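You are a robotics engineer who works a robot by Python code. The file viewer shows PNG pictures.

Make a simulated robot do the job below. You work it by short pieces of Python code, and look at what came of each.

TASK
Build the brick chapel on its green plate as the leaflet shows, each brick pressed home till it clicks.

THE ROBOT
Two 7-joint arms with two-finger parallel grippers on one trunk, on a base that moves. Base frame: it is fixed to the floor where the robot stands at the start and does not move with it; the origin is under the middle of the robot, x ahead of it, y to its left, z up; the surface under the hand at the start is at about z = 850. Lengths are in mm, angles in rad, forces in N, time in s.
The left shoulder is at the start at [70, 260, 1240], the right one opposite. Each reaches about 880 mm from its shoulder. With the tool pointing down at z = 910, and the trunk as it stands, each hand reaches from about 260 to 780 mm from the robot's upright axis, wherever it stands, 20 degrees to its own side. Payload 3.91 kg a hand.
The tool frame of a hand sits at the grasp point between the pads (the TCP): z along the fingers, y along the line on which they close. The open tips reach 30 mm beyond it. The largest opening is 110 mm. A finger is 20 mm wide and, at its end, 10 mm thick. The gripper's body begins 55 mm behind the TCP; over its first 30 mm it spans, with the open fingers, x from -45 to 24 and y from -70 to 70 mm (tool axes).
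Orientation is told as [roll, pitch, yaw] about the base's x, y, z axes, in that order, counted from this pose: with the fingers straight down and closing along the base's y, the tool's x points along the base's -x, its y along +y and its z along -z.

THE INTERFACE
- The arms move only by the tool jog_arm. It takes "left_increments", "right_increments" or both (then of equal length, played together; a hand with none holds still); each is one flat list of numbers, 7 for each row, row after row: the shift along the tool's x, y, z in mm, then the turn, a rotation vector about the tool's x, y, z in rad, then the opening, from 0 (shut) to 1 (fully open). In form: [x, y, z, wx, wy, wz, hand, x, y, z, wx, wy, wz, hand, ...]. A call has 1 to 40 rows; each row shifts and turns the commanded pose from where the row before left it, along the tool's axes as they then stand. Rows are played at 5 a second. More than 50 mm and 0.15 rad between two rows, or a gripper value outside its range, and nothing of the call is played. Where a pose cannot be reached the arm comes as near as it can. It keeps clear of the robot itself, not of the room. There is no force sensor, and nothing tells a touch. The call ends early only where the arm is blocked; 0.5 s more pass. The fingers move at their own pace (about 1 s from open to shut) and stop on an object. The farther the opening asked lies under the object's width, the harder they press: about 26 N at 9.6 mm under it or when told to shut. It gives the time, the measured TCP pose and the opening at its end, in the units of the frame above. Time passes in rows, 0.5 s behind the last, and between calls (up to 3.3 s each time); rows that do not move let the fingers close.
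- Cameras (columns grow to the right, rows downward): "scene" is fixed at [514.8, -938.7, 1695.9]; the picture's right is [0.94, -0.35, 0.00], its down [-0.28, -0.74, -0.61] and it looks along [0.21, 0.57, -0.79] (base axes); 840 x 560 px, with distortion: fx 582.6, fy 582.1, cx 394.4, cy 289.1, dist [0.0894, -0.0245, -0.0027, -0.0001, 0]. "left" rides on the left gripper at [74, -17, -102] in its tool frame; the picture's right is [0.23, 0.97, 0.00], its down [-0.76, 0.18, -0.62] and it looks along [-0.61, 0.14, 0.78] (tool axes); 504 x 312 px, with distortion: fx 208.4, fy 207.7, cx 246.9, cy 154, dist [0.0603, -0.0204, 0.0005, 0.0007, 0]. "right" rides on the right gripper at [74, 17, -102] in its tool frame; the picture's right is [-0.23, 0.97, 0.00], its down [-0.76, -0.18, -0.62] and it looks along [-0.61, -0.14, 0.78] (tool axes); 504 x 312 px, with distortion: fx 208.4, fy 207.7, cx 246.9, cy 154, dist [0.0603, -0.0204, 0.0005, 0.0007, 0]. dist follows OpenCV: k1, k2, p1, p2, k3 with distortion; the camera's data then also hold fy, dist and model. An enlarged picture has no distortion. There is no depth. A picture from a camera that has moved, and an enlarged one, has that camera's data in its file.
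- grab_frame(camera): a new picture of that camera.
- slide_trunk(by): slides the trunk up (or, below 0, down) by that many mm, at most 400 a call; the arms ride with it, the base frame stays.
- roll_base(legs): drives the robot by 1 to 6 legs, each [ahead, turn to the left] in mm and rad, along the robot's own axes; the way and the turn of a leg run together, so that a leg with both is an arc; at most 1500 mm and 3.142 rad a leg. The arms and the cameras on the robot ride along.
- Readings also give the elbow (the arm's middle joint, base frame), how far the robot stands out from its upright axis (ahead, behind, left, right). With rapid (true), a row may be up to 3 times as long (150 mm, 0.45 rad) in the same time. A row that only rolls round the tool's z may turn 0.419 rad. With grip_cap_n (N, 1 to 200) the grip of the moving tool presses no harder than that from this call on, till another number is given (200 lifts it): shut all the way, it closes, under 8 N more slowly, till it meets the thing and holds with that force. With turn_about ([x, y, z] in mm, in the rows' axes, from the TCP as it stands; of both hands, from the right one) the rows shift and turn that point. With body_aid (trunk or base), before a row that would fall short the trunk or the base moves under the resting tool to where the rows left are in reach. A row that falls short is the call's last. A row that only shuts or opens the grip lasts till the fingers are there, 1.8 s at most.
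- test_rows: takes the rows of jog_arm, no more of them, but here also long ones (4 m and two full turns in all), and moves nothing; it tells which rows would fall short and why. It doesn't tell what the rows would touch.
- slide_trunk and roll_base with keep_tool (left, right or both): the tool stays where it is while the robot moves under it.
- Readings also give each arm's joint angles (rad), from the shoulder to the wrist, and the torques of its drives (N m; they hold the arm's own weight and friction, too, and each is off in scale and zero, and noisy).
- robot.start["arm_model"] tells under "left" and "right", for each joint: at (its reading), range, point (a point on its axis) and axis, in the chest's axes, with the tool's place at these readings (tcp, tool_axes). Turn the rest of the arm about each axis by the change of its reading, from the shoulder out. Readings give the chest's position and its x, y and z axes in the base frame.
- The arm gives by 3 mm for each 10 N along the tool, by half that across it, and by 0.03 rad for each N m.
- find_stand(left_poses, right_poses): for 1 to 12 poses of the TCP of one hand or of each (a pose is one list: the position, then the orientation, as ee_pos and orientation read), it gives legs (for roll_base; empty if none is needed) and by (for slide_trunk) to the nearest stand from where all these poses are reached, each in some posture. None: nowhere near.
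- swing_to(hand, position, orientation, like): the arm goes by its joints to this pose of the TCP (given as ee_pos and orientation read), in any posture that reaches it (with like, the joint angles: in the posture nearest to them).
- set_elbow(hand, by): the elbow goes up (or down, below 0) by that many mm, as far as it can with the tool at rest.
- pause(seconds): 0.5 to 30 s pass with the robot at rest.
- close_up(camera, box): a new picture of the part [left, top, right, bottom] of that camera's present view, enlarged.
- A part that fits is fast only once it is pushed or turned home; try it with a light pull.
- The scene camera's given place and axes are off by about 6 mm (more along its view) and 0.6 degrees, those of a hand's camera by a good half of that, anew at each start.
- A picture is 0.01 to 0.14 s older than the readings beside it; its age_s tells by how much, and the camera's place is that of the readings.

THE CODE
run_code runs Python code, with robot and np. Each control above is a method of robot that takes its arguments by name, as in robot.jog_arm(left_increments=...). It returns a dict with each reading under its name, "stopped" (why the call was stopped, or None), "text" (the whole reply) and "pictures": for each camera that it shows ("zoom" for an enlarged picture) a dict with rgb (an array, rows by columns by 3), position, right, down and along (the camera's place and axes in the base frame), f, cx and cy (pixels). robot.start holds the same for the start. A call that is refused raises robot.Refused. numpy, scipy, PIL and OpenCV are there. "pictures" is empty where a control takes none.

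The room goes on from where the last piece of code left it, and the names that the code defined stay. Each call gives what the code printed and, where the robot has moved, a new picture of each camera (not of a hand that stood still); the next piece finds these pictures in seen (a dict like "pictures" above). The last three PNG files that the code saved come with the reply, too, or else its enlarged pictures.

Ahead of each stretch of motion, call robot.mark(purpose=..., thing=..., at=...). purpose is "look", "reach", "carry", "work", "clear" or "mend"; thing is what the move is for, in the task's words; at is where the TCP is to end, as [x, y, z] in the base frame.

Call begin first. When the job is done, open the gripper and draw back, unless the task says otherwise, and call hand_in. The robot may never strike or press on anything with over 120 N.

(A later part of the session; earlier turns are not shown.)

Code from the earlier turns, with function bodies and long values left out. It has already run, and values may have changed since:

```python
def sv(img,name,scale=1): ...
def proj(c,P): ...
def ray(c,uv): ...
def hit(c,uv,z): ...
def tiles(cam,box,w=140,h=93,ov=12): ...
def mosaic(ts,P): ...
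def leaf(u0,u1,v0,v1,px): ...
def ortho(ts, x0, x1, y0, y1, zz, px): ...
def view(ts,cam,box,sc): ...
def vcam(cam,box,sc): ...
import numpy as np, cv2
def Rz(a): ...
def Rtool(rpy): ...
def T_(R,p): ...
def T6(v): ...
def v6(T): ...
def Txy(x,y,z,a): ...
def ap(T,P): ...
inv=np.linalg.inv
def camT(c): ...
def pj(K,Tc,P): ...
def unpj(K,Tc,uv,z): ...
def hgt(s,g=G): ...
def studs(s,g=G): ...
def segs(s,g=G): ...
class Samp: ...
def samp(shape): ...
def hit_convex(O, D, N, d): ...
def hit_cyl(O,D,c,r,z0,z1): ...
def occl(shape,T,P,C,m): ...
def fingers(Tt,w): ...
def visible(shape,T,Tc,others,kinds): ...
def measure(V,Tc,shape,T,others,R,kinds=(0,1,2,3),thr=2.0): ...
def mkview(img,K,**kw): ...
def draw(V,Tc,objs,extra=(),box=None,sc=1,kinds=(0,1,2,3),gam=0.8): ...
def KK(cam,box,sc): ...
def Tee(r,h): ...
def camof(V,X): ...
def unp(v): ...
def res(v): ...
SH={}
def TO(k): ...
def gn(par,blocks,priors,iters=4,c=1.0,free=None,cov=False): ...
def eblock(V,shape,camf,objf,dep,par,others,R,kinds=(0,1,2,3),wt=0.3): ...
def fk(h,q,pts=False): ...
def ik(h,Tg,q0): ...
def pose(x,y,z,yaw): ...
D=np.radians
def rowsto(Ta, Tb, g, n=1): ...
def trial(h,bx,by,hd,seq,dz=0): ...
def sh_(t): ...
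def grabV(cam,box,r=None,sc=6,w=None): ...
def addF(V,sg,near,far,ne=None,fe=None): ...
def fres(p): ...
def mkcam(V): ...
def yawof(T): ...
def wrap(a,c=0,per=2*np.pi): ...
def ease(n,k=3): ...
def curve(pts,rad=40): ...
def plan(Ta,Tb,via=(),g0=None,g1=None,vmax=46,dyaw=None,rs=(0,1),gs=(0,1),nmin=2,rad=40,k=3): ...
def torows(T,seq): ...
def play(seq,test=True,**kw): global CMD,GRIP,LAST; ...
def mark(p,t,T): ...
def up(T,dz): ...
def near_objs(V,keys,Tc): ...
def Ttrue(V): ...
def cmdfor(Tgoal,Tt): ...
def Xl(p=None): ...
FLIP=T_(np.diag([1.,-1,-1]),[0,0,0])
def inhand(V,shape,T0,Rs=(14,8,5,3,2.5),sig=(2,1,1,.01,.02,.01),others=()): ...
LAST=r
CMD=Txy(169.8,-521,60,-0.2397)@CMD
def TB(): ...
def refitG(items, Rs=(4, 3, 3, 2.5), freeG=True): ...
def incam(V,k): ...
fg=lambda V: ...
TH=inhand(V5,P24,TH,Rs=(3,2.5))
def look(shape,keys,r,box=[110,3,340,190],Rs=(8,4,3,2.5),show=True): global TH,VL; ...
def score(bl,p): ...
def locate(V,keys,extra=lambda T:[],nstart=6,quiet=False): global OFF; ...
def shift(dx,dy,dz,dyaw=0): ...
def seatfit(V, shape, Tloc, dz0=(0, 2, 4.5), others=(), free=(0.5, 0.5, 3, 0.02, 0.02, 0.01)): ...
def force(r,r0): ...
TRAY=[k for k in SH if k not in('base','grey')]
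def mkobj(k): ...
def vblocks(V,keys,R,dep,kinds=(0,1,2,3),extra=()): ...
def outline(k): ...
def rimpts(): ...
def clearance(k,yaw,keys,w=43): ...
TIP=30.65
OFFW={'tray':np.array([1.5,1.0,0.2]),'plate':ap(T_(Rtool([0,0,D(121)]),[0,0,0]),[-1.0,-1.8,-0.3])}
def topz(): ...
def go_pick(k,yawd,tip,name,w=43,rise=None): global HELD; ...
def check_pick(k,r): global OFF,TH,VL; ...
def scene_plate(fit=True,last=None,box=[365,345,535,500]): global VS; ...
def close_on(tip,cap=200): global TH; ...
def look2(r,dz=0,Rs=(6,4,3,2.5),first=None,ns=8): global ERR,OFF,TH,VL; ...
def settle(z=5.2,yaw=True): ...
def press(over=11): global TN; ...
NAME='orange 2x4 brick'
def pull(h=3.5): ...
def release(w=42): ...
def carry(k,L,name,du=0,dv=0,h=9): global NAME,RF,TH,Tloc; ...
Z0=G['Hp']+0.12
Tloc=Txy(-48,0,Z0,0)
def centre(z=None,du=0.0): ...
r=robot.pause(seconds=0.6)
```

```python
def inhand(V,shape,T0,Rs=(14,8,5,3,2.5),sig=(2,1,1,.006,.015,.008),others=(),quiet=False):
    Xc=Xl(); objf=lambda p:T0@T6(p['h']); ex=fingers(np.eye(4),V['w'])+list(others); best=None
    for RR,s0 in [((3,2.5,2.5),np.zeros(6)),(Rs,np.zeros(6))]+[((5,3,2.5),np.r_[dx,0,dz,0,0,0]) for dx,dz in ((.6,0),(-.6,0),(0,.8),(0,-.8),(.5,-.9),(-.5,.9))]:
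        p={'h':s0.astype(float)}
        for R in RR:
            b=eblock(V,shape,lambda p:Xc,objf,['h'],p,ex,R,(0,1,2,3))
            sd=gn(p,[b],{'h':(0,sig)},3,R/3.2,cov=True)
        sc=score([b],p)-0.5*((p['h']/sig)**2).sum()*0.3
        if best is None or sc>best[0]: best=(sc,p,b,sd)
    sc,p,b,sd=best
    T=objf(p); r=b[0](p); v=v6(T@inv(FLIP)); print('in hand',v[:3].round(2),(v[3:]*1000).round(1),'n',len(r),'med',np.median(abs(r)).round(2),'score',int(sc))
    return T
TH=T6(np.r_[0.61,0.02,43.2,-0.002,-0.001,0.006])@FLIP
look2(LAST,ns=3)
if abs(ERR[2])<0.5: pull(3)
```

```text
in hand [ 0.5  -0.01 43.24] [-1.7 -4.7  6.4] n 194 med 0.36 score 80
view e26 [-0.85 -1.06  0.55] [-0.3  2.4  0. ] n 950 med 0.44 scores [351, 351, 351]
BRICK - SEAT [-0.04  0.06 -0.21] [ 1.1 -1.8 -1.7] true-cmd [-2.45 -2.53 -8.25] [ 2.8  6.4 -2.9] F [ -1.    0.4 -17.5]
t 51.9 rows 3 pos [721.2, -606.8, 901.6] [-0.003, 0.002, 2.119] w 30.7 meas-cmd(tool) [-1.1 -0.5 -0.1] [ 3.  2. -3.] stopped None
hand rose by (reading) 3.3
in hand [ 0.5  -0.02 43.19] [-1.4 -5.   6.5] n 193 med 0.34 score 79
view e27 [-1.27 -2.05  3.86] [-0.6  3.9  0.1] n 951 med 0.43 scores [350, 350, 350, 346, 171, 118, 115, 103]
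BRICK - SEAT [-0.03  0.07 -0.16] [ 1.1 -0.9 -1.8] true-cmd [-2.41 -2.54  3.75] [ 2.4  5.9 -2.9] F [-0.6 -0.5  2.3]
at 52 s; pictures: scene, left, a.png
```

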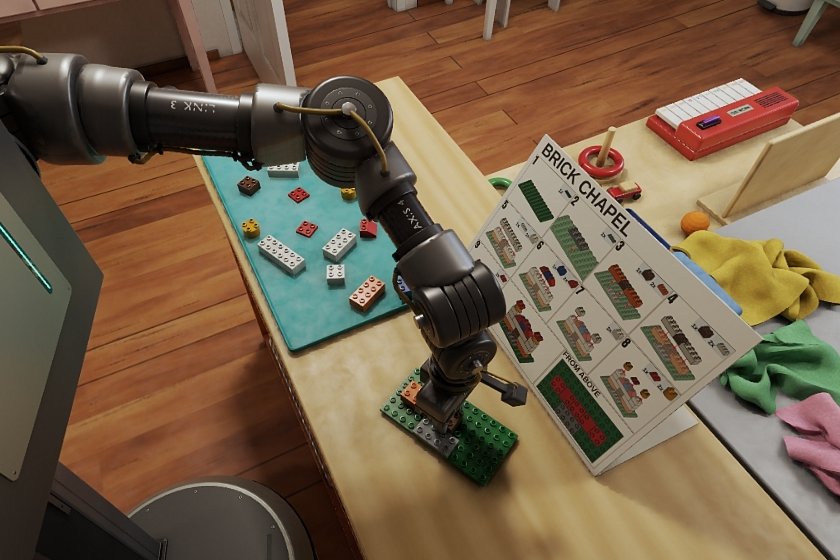

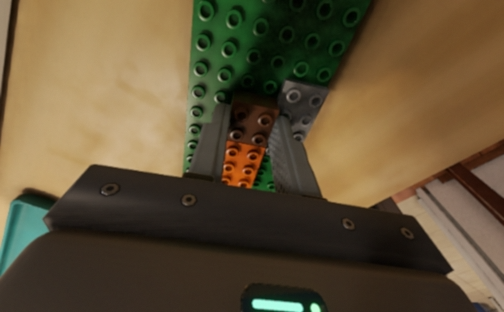

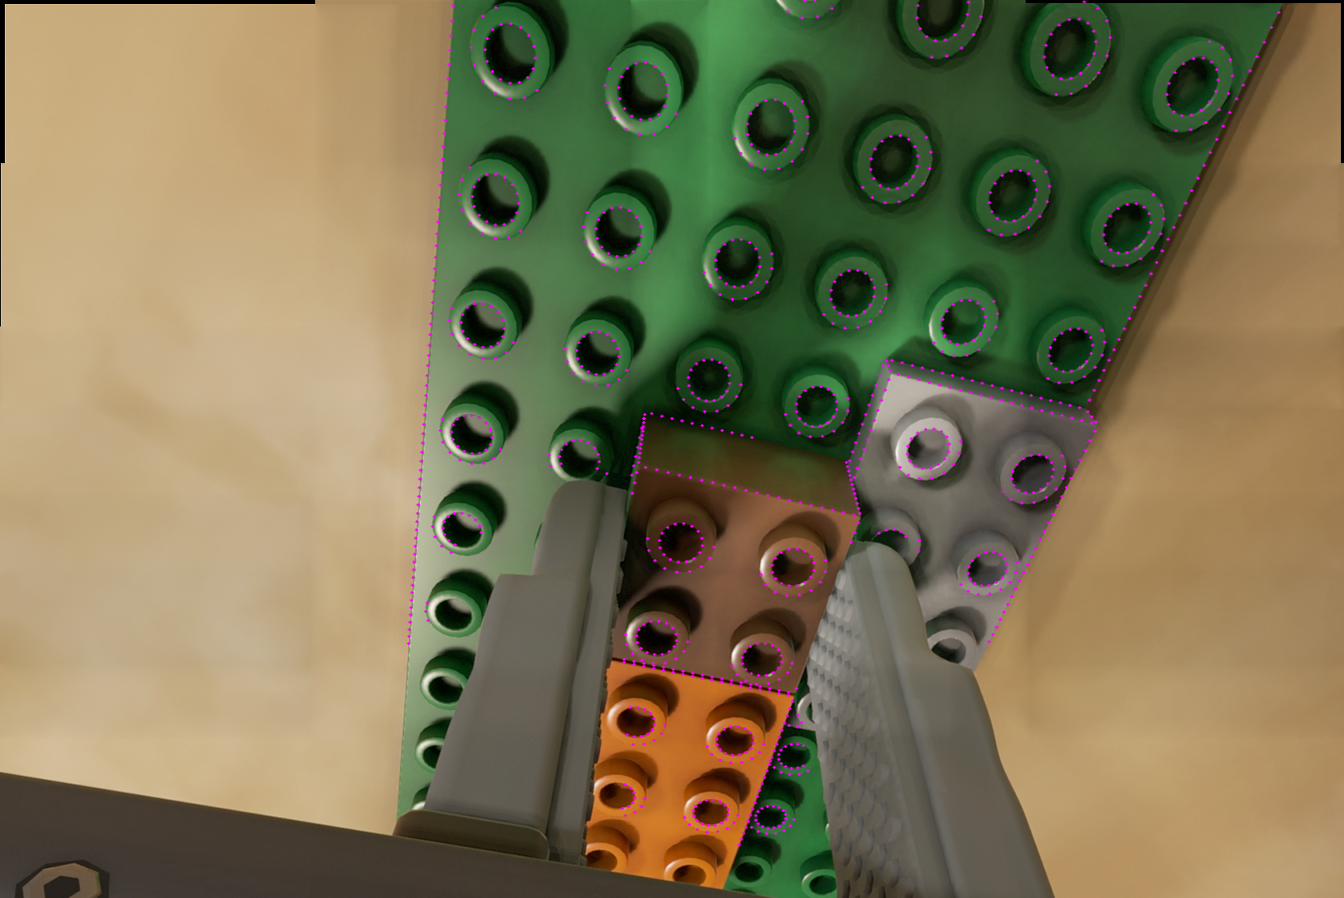

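```python
def carry(k,L,name,du=0,dv=0,h=9):
    global Tloc,TH,RF,NAME
    Tloc=L; NAME=name
    V=grabV('left',[190,30,320,190],LAST); TH=inhand(V,SH[k],TH,Rs=(10,6,4,3,2.5))
    assert abs(TH[1,3])<1 and abs(TH[0,3])<3 and 28<LAST['left_grip_width']<32.5
    TRAY.remove(k)
    goal=TB()@T_(np.eye(3),[du,dv,h])@L@inv(TH)
    Tc=pose(*(goal[:3,3]-OFFW['plate']),yawof(goal))
    below=TH[2,3]
    z1=CMD[2,3]+70; z2=max(Tc[2,3]+65,topz()+below+40)
    via=[np.r_[CMD[:2,3],z1],np.r_[Tc[:2,3],z2]]
    Ln=70+np.linalg.norm(via[1]-via[0])+z2-Tc[2,3]
    seq=plan(CMD,Tc,via,0,0,dyaw=wrap(yawof(Tc),D(165))-wrap(yawof(CMD),D(165)),rs=(40/Ln,1-(z2-Tc[2,3])*0.8/Ln),k=4,rad=32)
    seq=seq[:-1]+[(up(Tc,1.5),0),(Tc,0)]
    mark('carry',name,TB()@L@inv(TH)); play(seq); RF=robot.pause(seconds=1.0)
    v=look2(RF); ow=Ttrue(VL)[:3,3]-CMD[:3,3]; print('offw',ow.round(2)); OFFW['plate']=0.4*OFFW['plate']+0.6*ow
    return v
OFFW['plate']=CMD[:3,:3]@np.array([-2.0,-2.2,0.4]); OFFW['tray']=np.array([0.6,2.5,1.3])
def put(over):
    if np.hypot(*ERR[:2])>1.2 or abs(ERR[5])*SH[HELD][1]*8>0.35: centre(6.8,0.1)
    assert np.hypot(*ERR[:2])<1.2, 'off'
    press(over)
    assert abs(ERR[2])<0.6 and np.hypot(*ERR[:2])<0.5, 'not home'
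    pull(3)
    assert abs(ERR[2])<0.6, 'came loose'
release()
go_pick('or2',212.7,8,'orange 2x4 brick')
scene_plate(last='br2')
```

```text
t 53.0 rows 3 pos [721.6, -605.1, 898.4] [-0.003, 0.002, 2.119] w 41.4 meas-cmd(tool) [-2.4 -1.7 -0.1] [ 3.  2. -3.] stopped None
t 57.1 rows 18 pos [685.2, -332.6, 893.5] [0.0, 0.0, -2.567] w 42.8 meas-cmd(tool) [ 1.3 -1.6 -2.1] [ 0.  0. -4.] stopped None
view e28 [ 0.95 -0.01  0.48] [-4.2  2.  -1.5] n 970 med 0.33 scores [505, 505, 505, 505, 505, 500]
in hand [-0.36 -0.36 38.8 ] [ 4.7 -2.3  4.9] n 418 med 0.29 score 215
offw [1.   2.56 1.59] tip over floor 8.15
plate [ 722.84  -605.423   -1.026] moved [ 0.091 -0.131  0.001] med 0.24
piece - seat [ 0.01  0.01 -0.01] [-0.3 -0.6  0.5] score 119 sd z 0.27
at 57 s; pictures: scene, left, a.png, b.png
```

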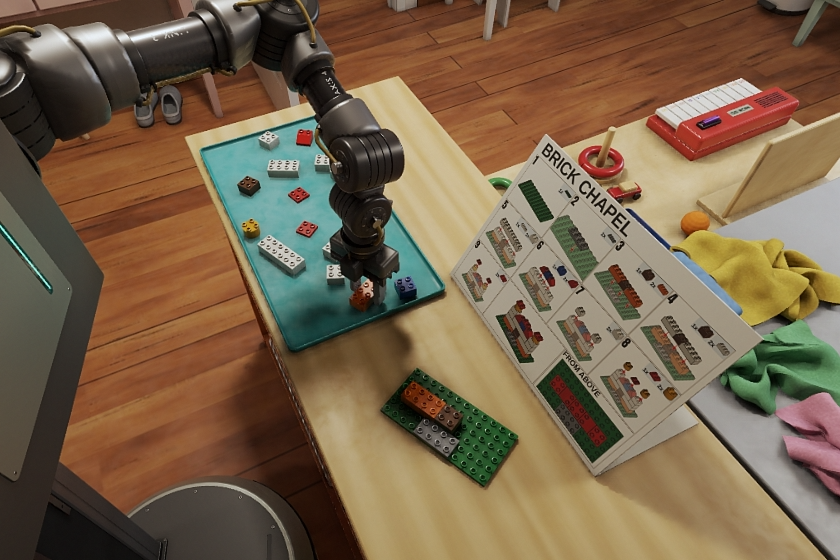

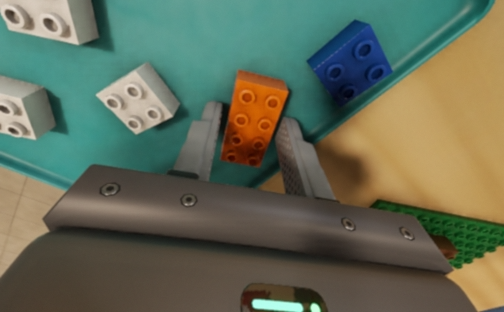

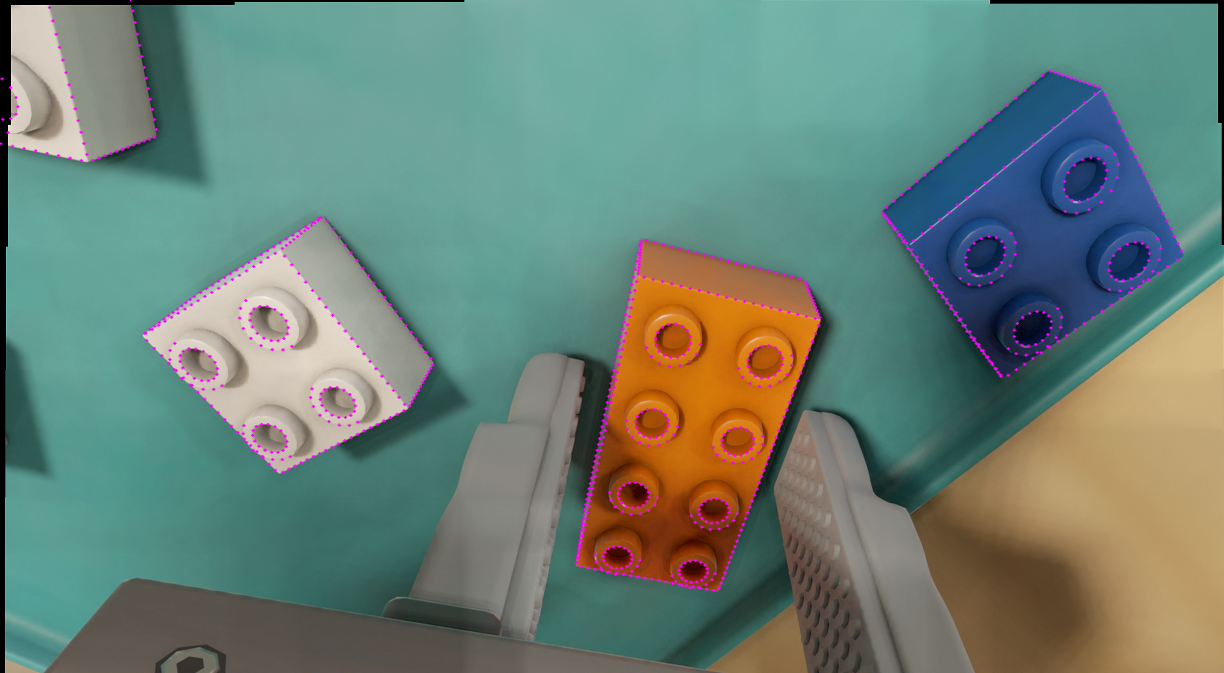

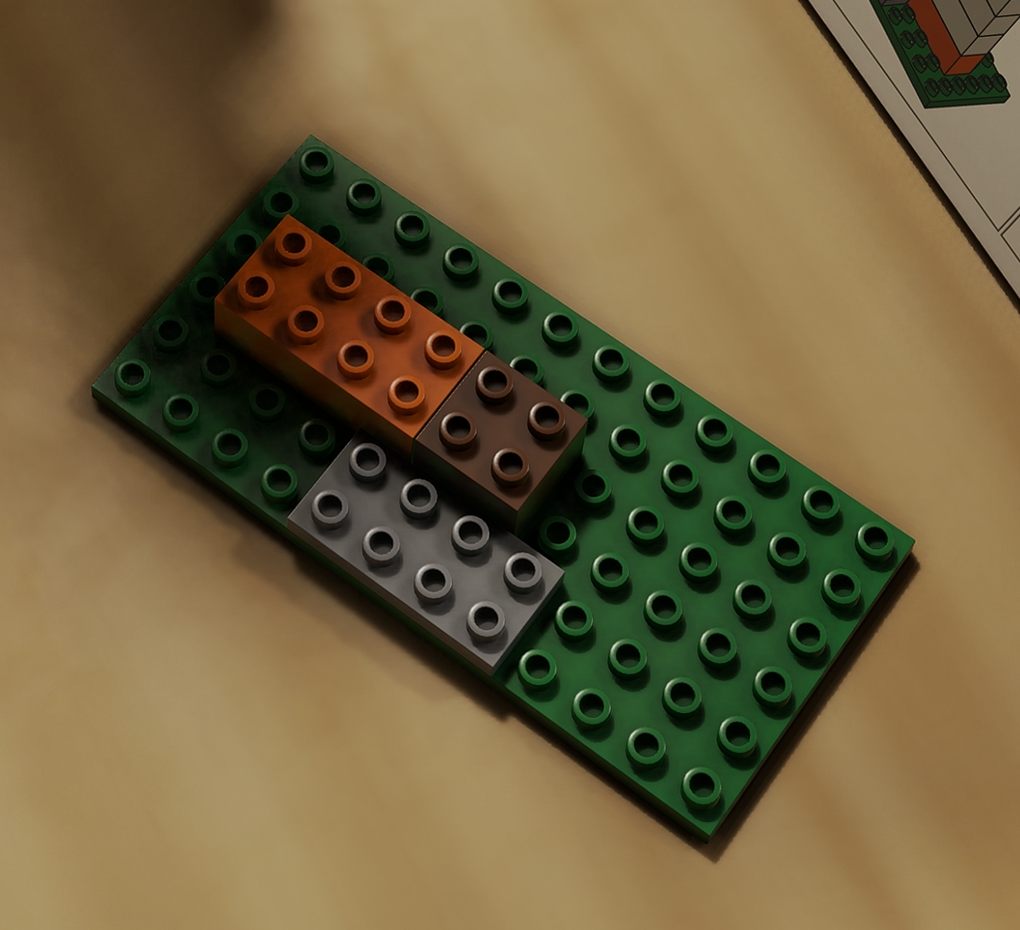

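```python
def press(over=11):
    global TN
    mark('work',NAME,up(Ttrue(VL),-ERR[2]))
    T1=shift(-ERR[0],-ERR[1],0); TN=up(T1,-ERR[2]); z=ERR[2]
    ds=[max(0.3,z-6.5)]+([z-4.6] if z>5.5 else [])+list(np.linspace(z-2.5,z+over,1+int(np.ceil((over+2.5)/3.5))))
    r=play([(up(T1,-d),0) for d in ds]+[(up(T1,-ds[-1]),0)])
    return look2(r,dz=-over,Rs=(12,8,5,3,2.5),ns=10)
close_on(8)
carry('or2',Txy(48,0,Z0,0),'orange 2x4 brick',du=2.5,h=9)
put(11.5)
```

```text
t 57.9 rows 1 pos [685.5, -332.6, 893.2] [0.0, 0.0, -2.567] w 30.4 meas-cmd(tool) [ 1.5 -1.4 -1.8] [ 0.  0. -4.] stopped None
in hand [-0.56 -0.08 38.43] [ 5.  -3.   3.9] n 320 med 0.27 score 149
t 62.2 rows 19 pos [748.8, -650.7, 903.5] [-0.006, 0.003, 2.124] w 30.4 meas-cmd(tool) [-0.8 -0.8 -1. ] [ 6.  3. -4.] stopped None
in hand [-0.55 -0.12 38.36] [ 5.9 -2.7  4.8] n 321 med 0.31 score 146
view e29 [-0.8  -0.76  0.18] [ 0.  -1.2  2.5] n 634 med 0.56 scores [228, 228, 159, 157, 132, 132, 132, 131]
BRICK - SEAT [ 3.05 -0.4  10.14] [11.9  2.   1.1] true-cmd [-1.37 -1.35 -0.67] [ 6.   0.8 -1.9] F [0. 0. 0.]
offw [0.44 1.87 0.67]
t 63.8 rows 2 pos [747.7, -648.9, 901.1] [-0.007, 0.002, 2.122] w 30.4 meas-cmd(tool) [ 0.1 -0.4 -1.9] [ 7.  2. -2.] stopped None
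in hand [-0.55 -0.17 38.35] [ 6.8 -2.6  5.5] n 322 med 0.27 score 147
view e30 [-1.49 -1.13  0.58] [-3.5  1.7 -1.8] n 654 med 0.44 scores [237, 233, 233, 233, 233, 129, 90, 72]
BRICK - SEAT [0.16 0.15 7.46] [10.2 -1.   2.7] true-cmd [-1.42 -1.55 -1.32] [ 3.5  3.7 -4.3] F [ 0.6 -0.8 -0.7]
t 65.6 rows 8 pos [746.7, -647.9, 892.7] [-0.007, 0.003, 2.122] w 30.9 meas-cmd(tool) [ -1.1  -0.2 -12.5] [ 7.  3. -2.] stopped None
in hand [-0.65 -0.02 38.16] [-1.9 -6.9  5.1] n 323 med 0.34 score 135
view e31 [ 0.03 -1.49 -0.51] [ 0.3 -3.6  3.7] n 606 med 0.56 scores [223, 223, 223, 222, 155, 155, 121, 114, 113, 112]
BRICK - SEAT [0.04 0.18 0.34] [ 5.4  7.6 -2.3] true-cmd [ -1.11  -1.73 -12.97] [ 7.3 -0.6  1.2] F [  3.   -3.2 -28.6]
t 66.6 rows 3 pos [747.5, -648.0, 895.8] [-0.005, 0.002, 2.122] w 30.4 meas-cmd(tool) [-0.6 -0.9 -1.1] [ 5.  2. -2.] stopped None
hand rose by (reading) 3.1
in hand [-0.7   0.06 38.19] [-5.2 -6.9  4.4] n 323 med 0.35 score 137
view e32 [-0.46 -0.86  2.62] [ 2.3 -2.9  3.6] n 607 med 0.59 scores [221, 221, 220, 148, 142, 141, 117, 90]
BRICK - SEAT [-0.    0.11  0.28] [ 2.   7.8 -1.6] true-cmd [-1.09 -1.74  1.56] [ 7.3 -0.9  1.1] F [ 0.6 -1.7  0.1]
at 67 s; pictures: scene, left, a.png
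```

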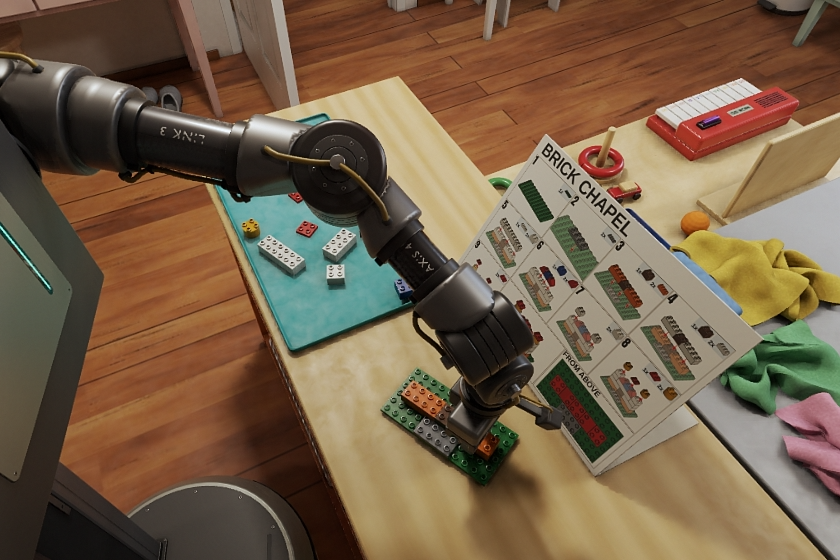

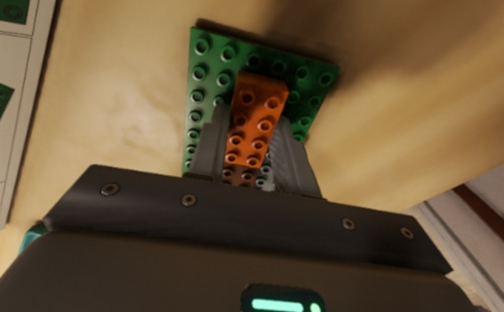

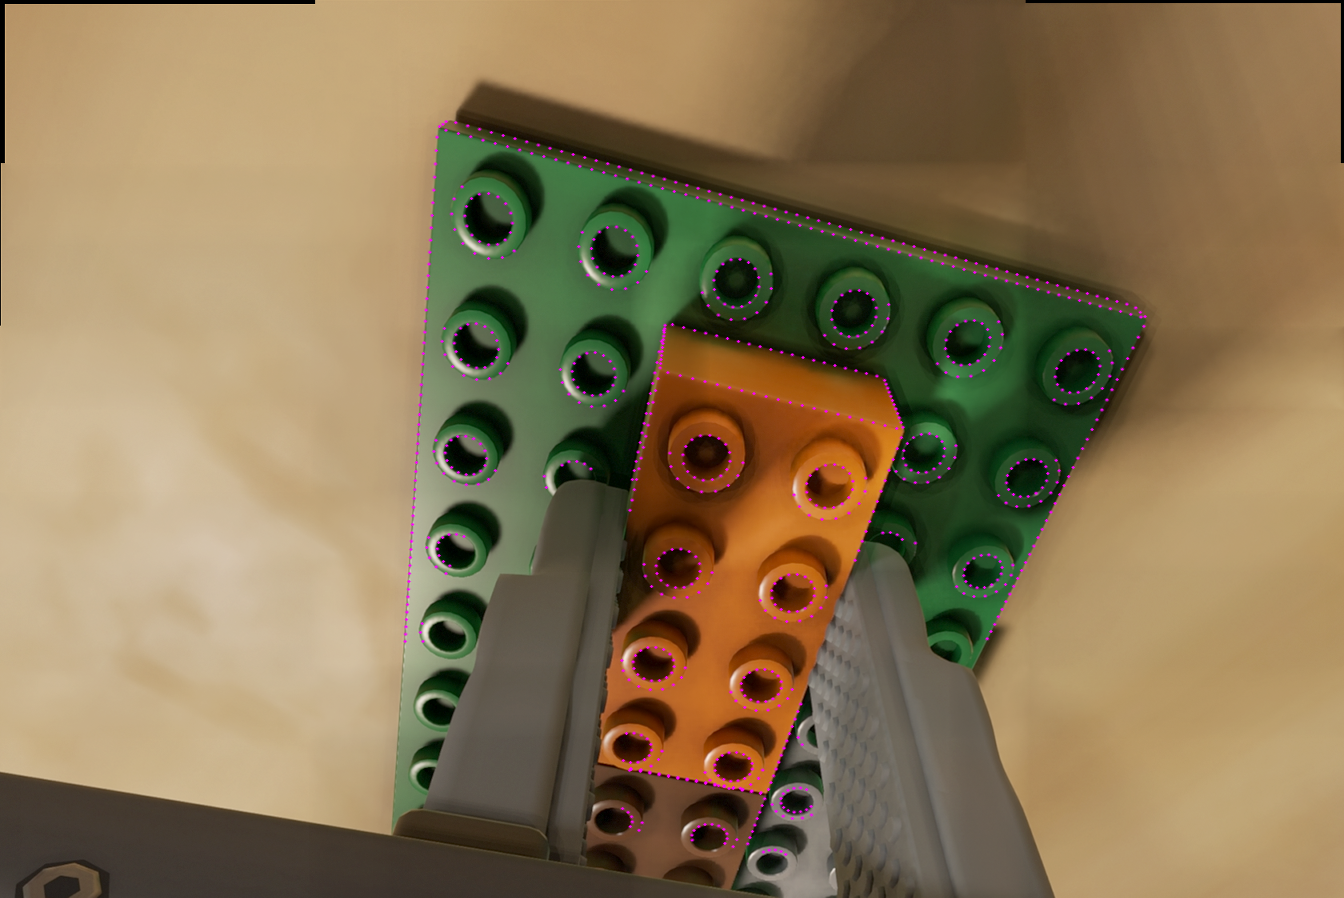

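```python
release()
go_pick('w24b',214.7,6,'white 2x4 brick')
scene_plate(last='or2')
```

```text
t 67.8 rows 3 pos [747.2, -647.3, 892.6] [-0.002, -0.003, 2.124] w 41.4 meas-cmd(tool) [-1.4 -1.  -1.1] [ 2. -3. -4.] stopped None
t 71.8 rows 17 pos [673.4, -204.0, 890.6] [0.0, 0.0, -2.537] w 42.9 meas-cmd(tool) [ 0.8 -1.1 -1.3] [0. 0. 1.] stopped None
view e33 [ 0.4  -1.12 -0.28] [-3.7  1.2 -1.3] n 826 med 0.43 scores [366, 366, 366, 137, 117, 92]
in hand [ 0.86  0.42 36.77] [ 3.7 -2.8  1.9] n 416 med 0.28 score 206
offw [-0.24  2.51  1.61] tip over floor 6.12
plate [ 723.066 -605.102   -1.023] moved [0.226 0.322 0.003] med 0.28
piece - seat [ 0.02  0.   -0.  ] [-0.  -0.4  0.5] score 213 sd z 0.25
at 72 s; pictures: scene, left, a.png, b.png
```

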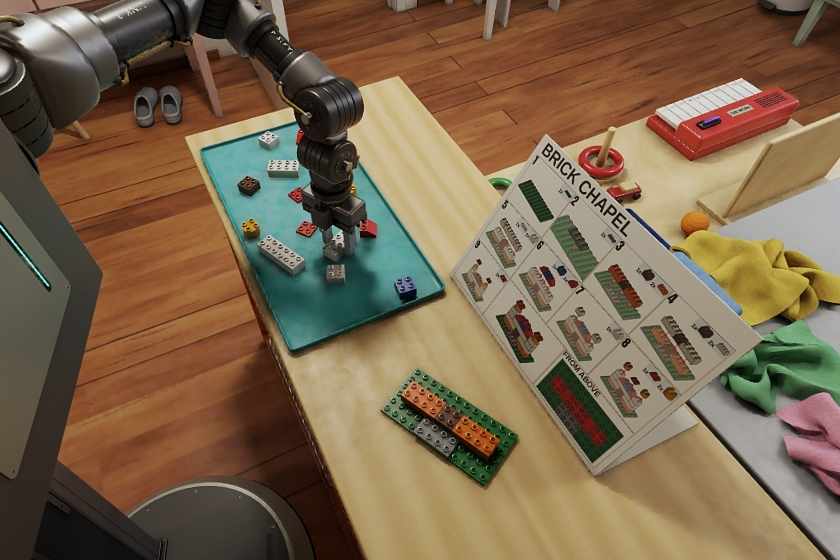

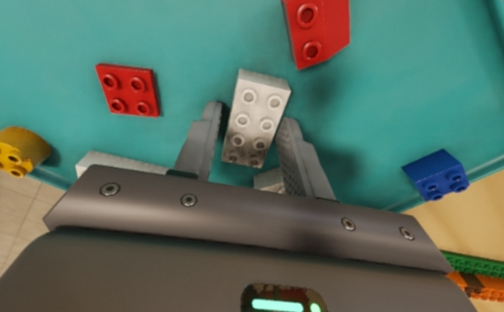

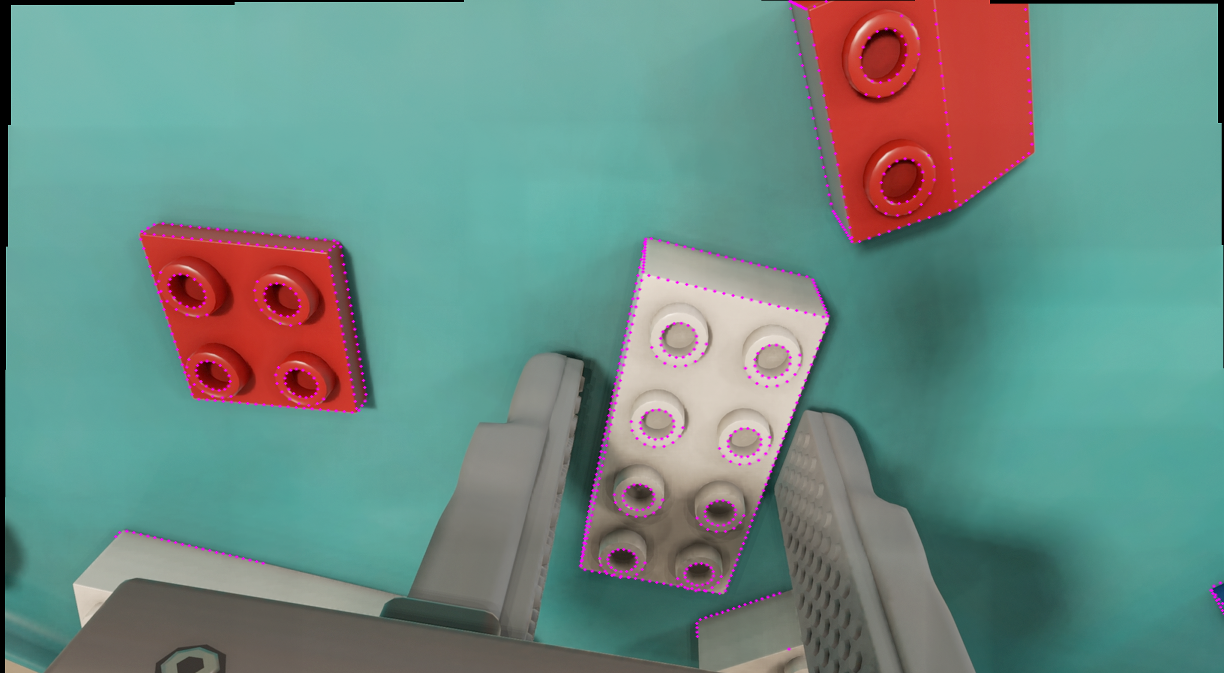

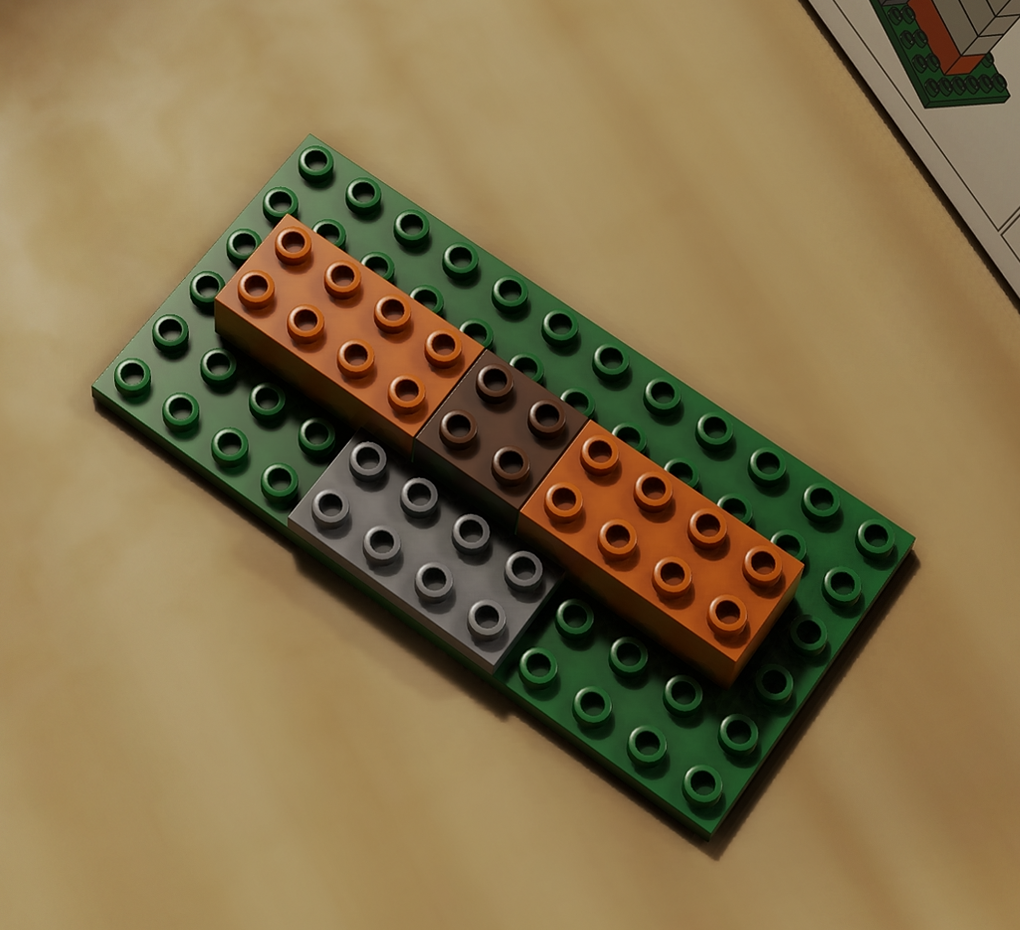

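```python
HB=19.2
close_on(6)
carry('w24b',Txy(-48,0,Z0+HB,0),'white 2x4 brick',h=8)
put(11.5)
```

```text
t 72.5 rows 1 pos [673.8, -204.3, 890.5] [0.0, 0.0, -2.537] w 30.3 meas-cmd(tool) [ 1.  -0.6 -1.2] [0. 0. 1.] stopped None
in hand [ 0.73 -0.09 36.75] [ 3.6 -4.4  1.7] n 320 med 0.27 score 142
t 76.7 rows 19 pos [696.5, -563.8, 919.5] [0.002, 0.001, 2.123] w 30.3 meas-cmd(tool) [-1.8 -0.5 -1.1] [-2.  1. -3.] stopped None
in hand [ 0.68 -0.15 36.87] [ 5.8 -3.7  6.3] n 321 med 0.41 score 121
view e34 [-0.73 -1.72  0.85] [-0.9  2.8 -1.5] n 932 med 0.47 scores [389, 389, 221, 201, 186, 97, 96, 74]
BRICK - SEAT [-0.82  0.71  8.06] [ 2.9 -0.1 -0.3] true-cmd [-2.36 -2.31 -0.42] [-2.9  3.8 -4.4] F [0. 0. 0.]
offw [0.74 3.22 0.42]
t 79.3 rows 8 pos [696.6, -564.7, 911.7] [-0.002, 0.007, 2.122] w 30.3 meas-cmd(tool) [ -1.8  -0.8 -12.8] [ 2.  7. -2.] stopped None
in hand [ 0.61 -0.14 36.61] [ 4.8 -8.4  6.1] n 319 med 0.34 score 127
view e35 [-0.64 -1.42  1.41] [-0.1 -0.3 -0.3] n 964 med 0.5 scores [394, 392, 391, 391, 390, 389, 245, 224, 105, 105]
BRICK - SEAT [-0.06  0.08 -0.24] [ 6.7  1.8 -2.3] true-cmd [ -2.46  -2.23 -11.42] [ 1.9  6.7 -2.1] F [  2.6  -4.4 -26.7]
t 80.4 rows 3 pos [697.6, -562.5, 913.4] [0.002, 0.001, 2.123] w 30.3 meas-cmd(tool) [-3.2 -2.8 -0. ] [-2.  1. -3.] stopped None
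hand rose by (reading) 1.7
in hand [ 0.55 -0.12 36.7 ] [ 4.5 -8.9  6.9] n 321 med 0.4 score 124
view e36 [0.76 0.54 3.02] [3.4 4.9 0.7] n 966 med 0.49 scores [387, 386, 382, 257, 255, 178, 89, 76]
BRICK - SEAT [-0.09  0.07 -0.24] [ 5.9  3.  -3. ] true-cmd [-2.41 -2.26  2.99] [ 1.4  5.9 -2.1] F [0.1 0.9 3.1]
at 80 s; pictures: scene, left, a.png
```

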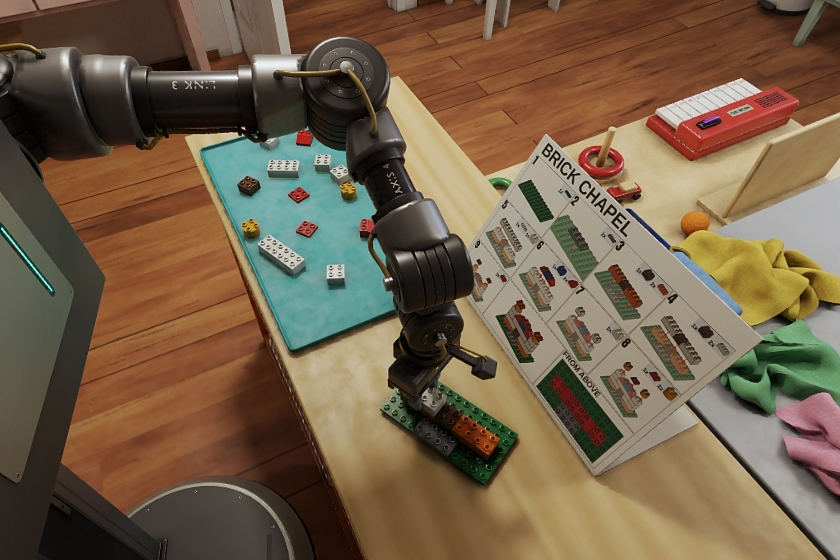

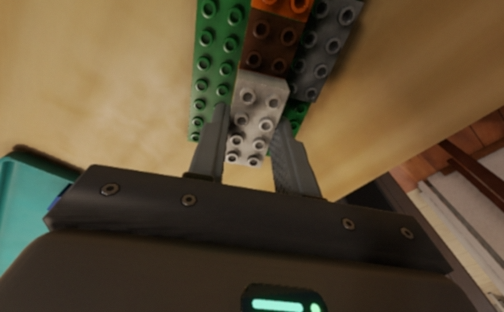

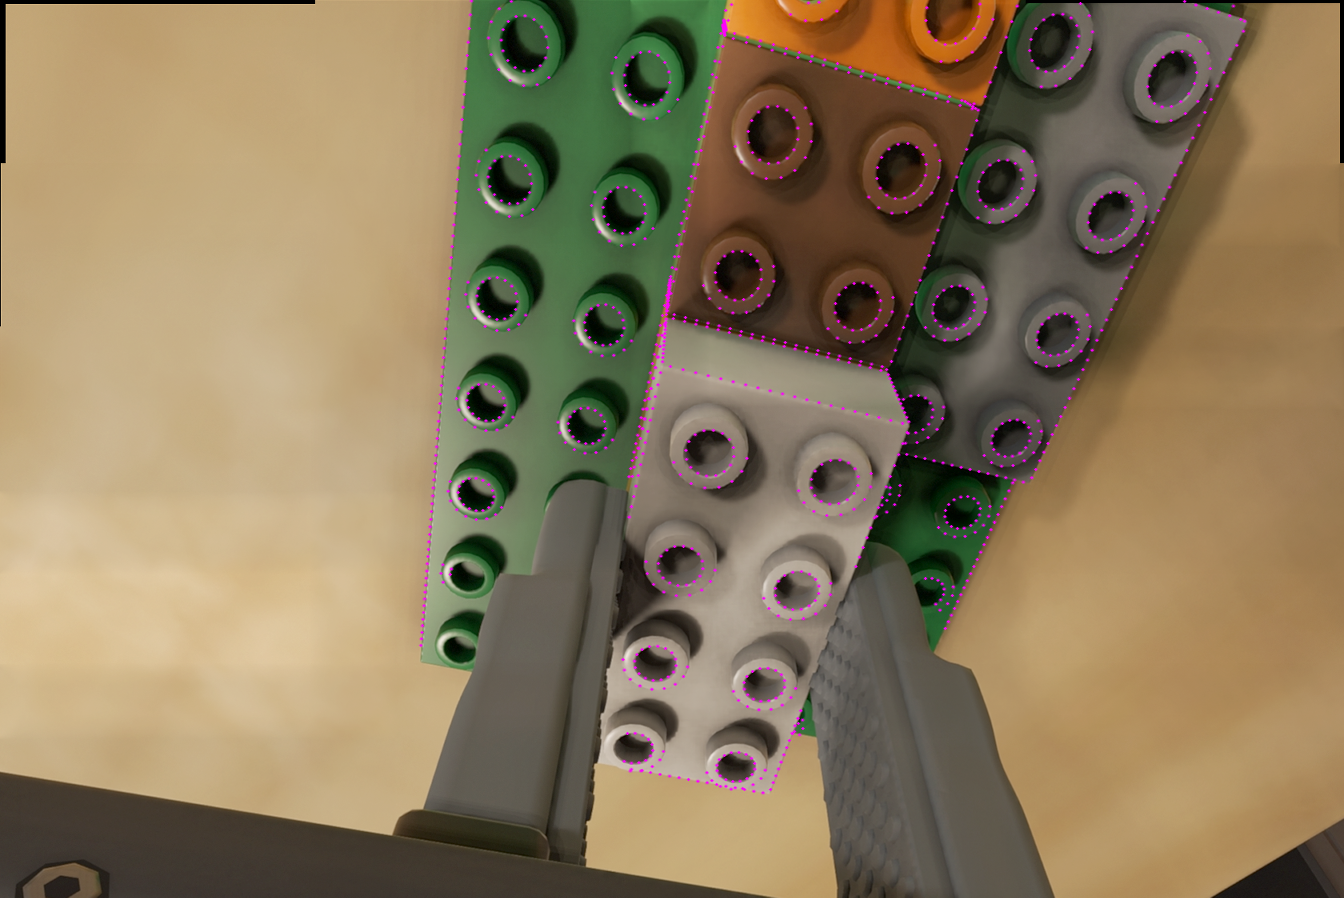

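```python
release()
go_pick('br1',126.6,6,'brown 2x2 brick')
scene_plate(last='w24b')
```

```text
t 81.7 rows 3 pos [697.0, -565.5, 911.9] [0.002, 0.001, 2.123] w 41.6 meas-cmd(tool) [-0.9 -0.7 -1.7] [-2.  1. -3.] stopped None
t 86.9 rows 20 pos [545.4, 16.9, 891.4] [-0.003, 0.005, 2.209] w 42.5 meas-cmd(tool) [-1.5  1.9 -2.2] [3. 5. 1.] stopped None
view e37 [-0.1  -1.45 -0.05] [-2.7 -0.1 -2.4] n 575 med 0.38 scores [274, 273, 273, 273, 273, 56]
in hand [-0.53 -2.16 37.53] [-1.1 -4.2  1.8] n 251 med 0.39 score 124
offw [-1.35  0.98  2.26] tip over floor 6.88
plate [ 723.446 -605.27    -1.022] moved [ 0.38  -0.168  0.001] med 0.26
piece - seat [-0.02 -0.02 -0.01] [ 0.2 -0.6  1. ] score 229 sd z 0.22
at 87 s; pictures: scene, left, a.png, b.png
```

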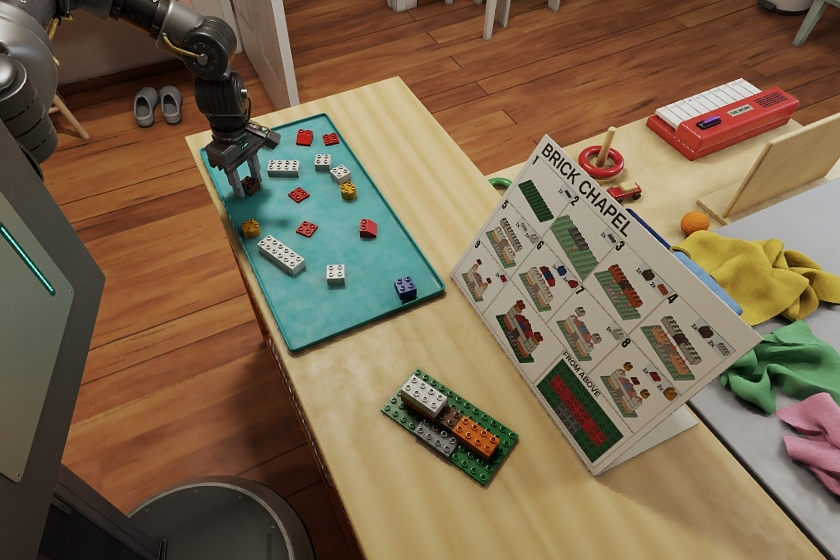

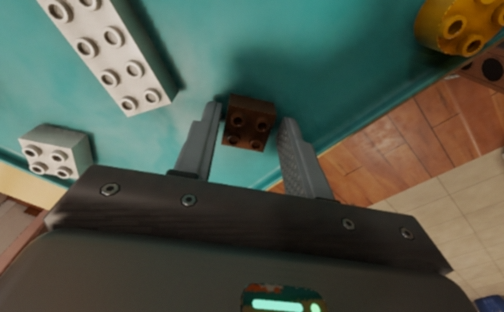

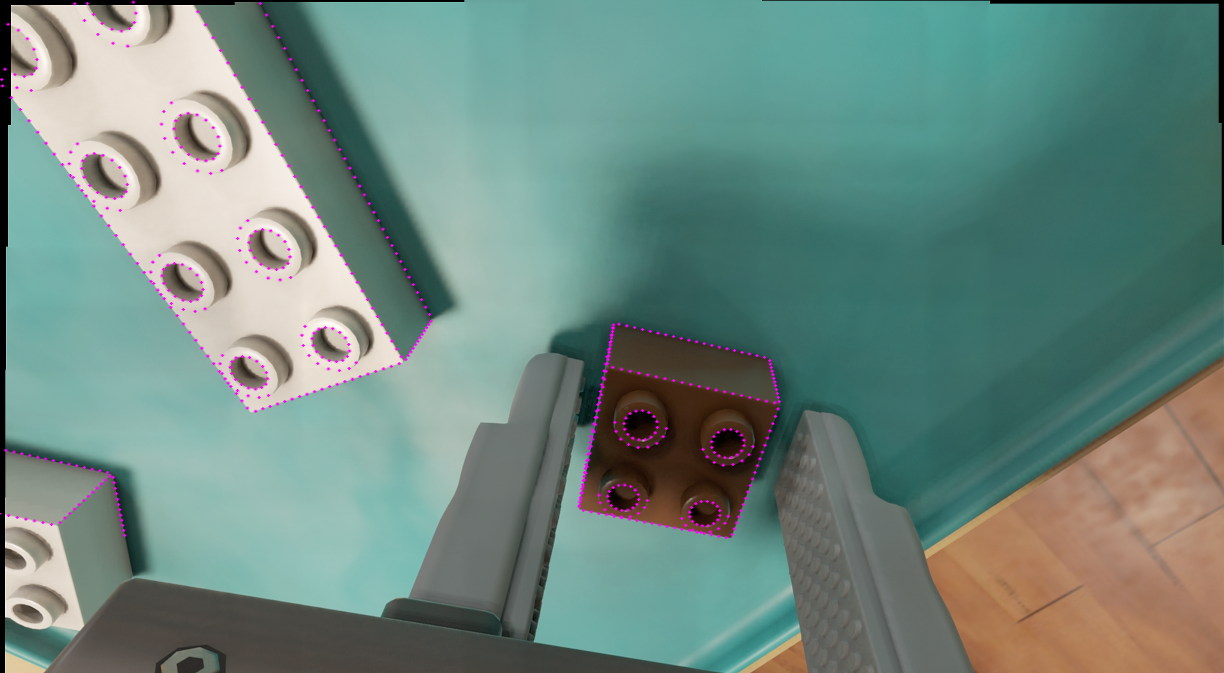

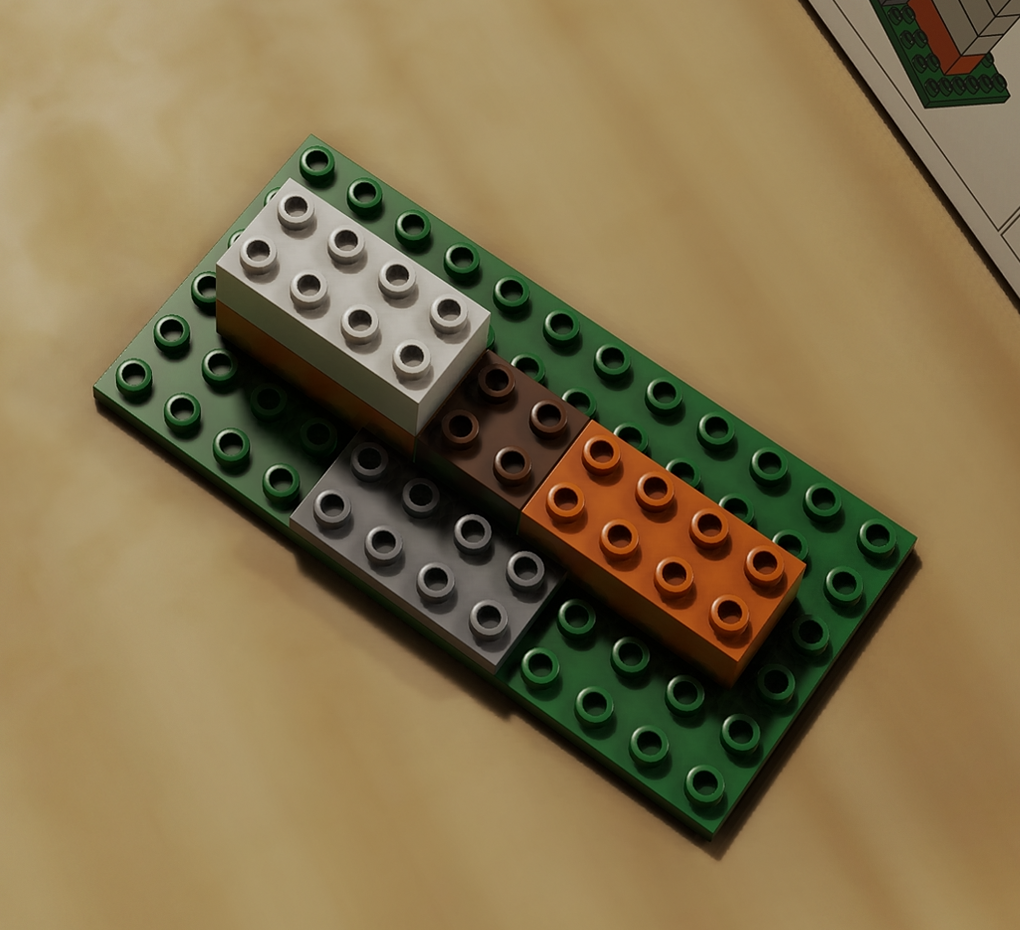

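```python
close_on(6.5)
carry('br1',Txy(0,0,Z0+HB,0),'brown 2x2 brick',du=2.5,h=8.5)
put(9.5)
```

```text
t 87.9 rows 2 pos [546.9, 19.2, 890.3] [0.001, -0.001, 2.208] w 30.3 meas-cmd(tool) [-1.9  1.5 -1.5] [-1. -1.  2.] stopped None
in hand [ 0.59  0.08 36.77] [-1.1 -0.6  2.1] n 193 med 0.31 score 91
t 92.8 rows 22 pos [723.6, -608.4, 919.0] [0.001, 0.003, 2.125] w 30.3 meas-cmd(tool) [-1.2 -0.5 -0.2] [-1.  3. -4.] stopped None
in hand [ 0.75  0.04 36.54] [-2.1 -0.6  3.5] n 191 med 0.33 score 78
view e38 [-0.2  -1.34 -0.18] [-0.6  1.3 -0.2] n 1139 med 0.43 scores [472, 472, 472, 471, 471, 471, 91, 76]
BRICK - SEAT [ 3.65 -0.5   8.83] [-3.6 -3.7  2.3] true-cmd [-1.21 -1.62 -0.44] [-1.6  4.3 -3.7] F [0. 0. 0.]
offw [0.75 1.88 0.44]
t 94.4 rows 2 pos [723.8, -605.4, 918.2] [0.001, 0.003, 2.125] w 30.3 meas-cmd(tool) [-0.1 -1.8 -1.4] [-1.  3. -4.] stopped None
in hand [ 0.73  0.03 36.53] [-2.1 -1.5  3.5] n 190 med 0.31 score 82
view e39 [-0.92 -0.48  1.17] [-0.4  1.8  0.1] n 1123 med 0.42 scores [464, 463, 462, 462, 462, 460, 114, 106]
BRICK - SEAT [0.28 0.63 6.58] [-3.5 -3.3  2. ] true-cmd [-1.03 -2.24 -0.21] [-1.4  4.8 -3.5] F [ 0.7  0.  -2.1]
t 96.1 rows 8 pos [722.8, -605.0, 911.9] [-0.001, 0.003, 2.125] w 30.3 meas-cmd(tool) [ -0.7  -1.7 -11.2] [ 1.  3. -4.] stopped None
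in hand [ 0.73  0.04 36.44] [-3.1 -4.1  3.5] n 187 med 0.29 score 83
view e40 [-0.43 -0.35  1.75] [-0.2  2.6 -0.9] n 1119 med 0.42 scores [458, 457, 457, 457, 457, 457, 456, 456, 194, 174]
BRICK - SEAT [-0.06 -0.06 -0.21] [-2.3 -1.5  2.9] true-cmd [-1.12 -2.1  -9.41] [ 0.8  5.6 -4.4] F [  1.1  -1.4 -21.2]
t 97.3 rows 3 pos [721.9, -606.3, 915.2] [0.001, 0.003, 2.125] w 30.3 meas-cmd(tool) [-0.1 -0.3 -2. ] [-1.  3. -4.] stopped None
hand rose by (reading) 3.3
in hand [ 0.75  0.05 36.44] [-3.4 -3.8  3.3] n 185 med 0.29 score 82
view e41 [-1.05 -1.83  5.01] [ 1.6  2.2 -0.5] n 1125 med 0.44 scores [459, 459, 458, 458, 456, 172, 128, 106]
BRICK - SEAT [-0.04 -0.06 -0.16] [-2.8 -1.4  2.8] true-cmd [-1.1  -2.12  3.05] [ 0.6  5.2 -4. ] F [ 0.5  0.  -0.4]
at 97 s; pictures: scene, left, a.png
```

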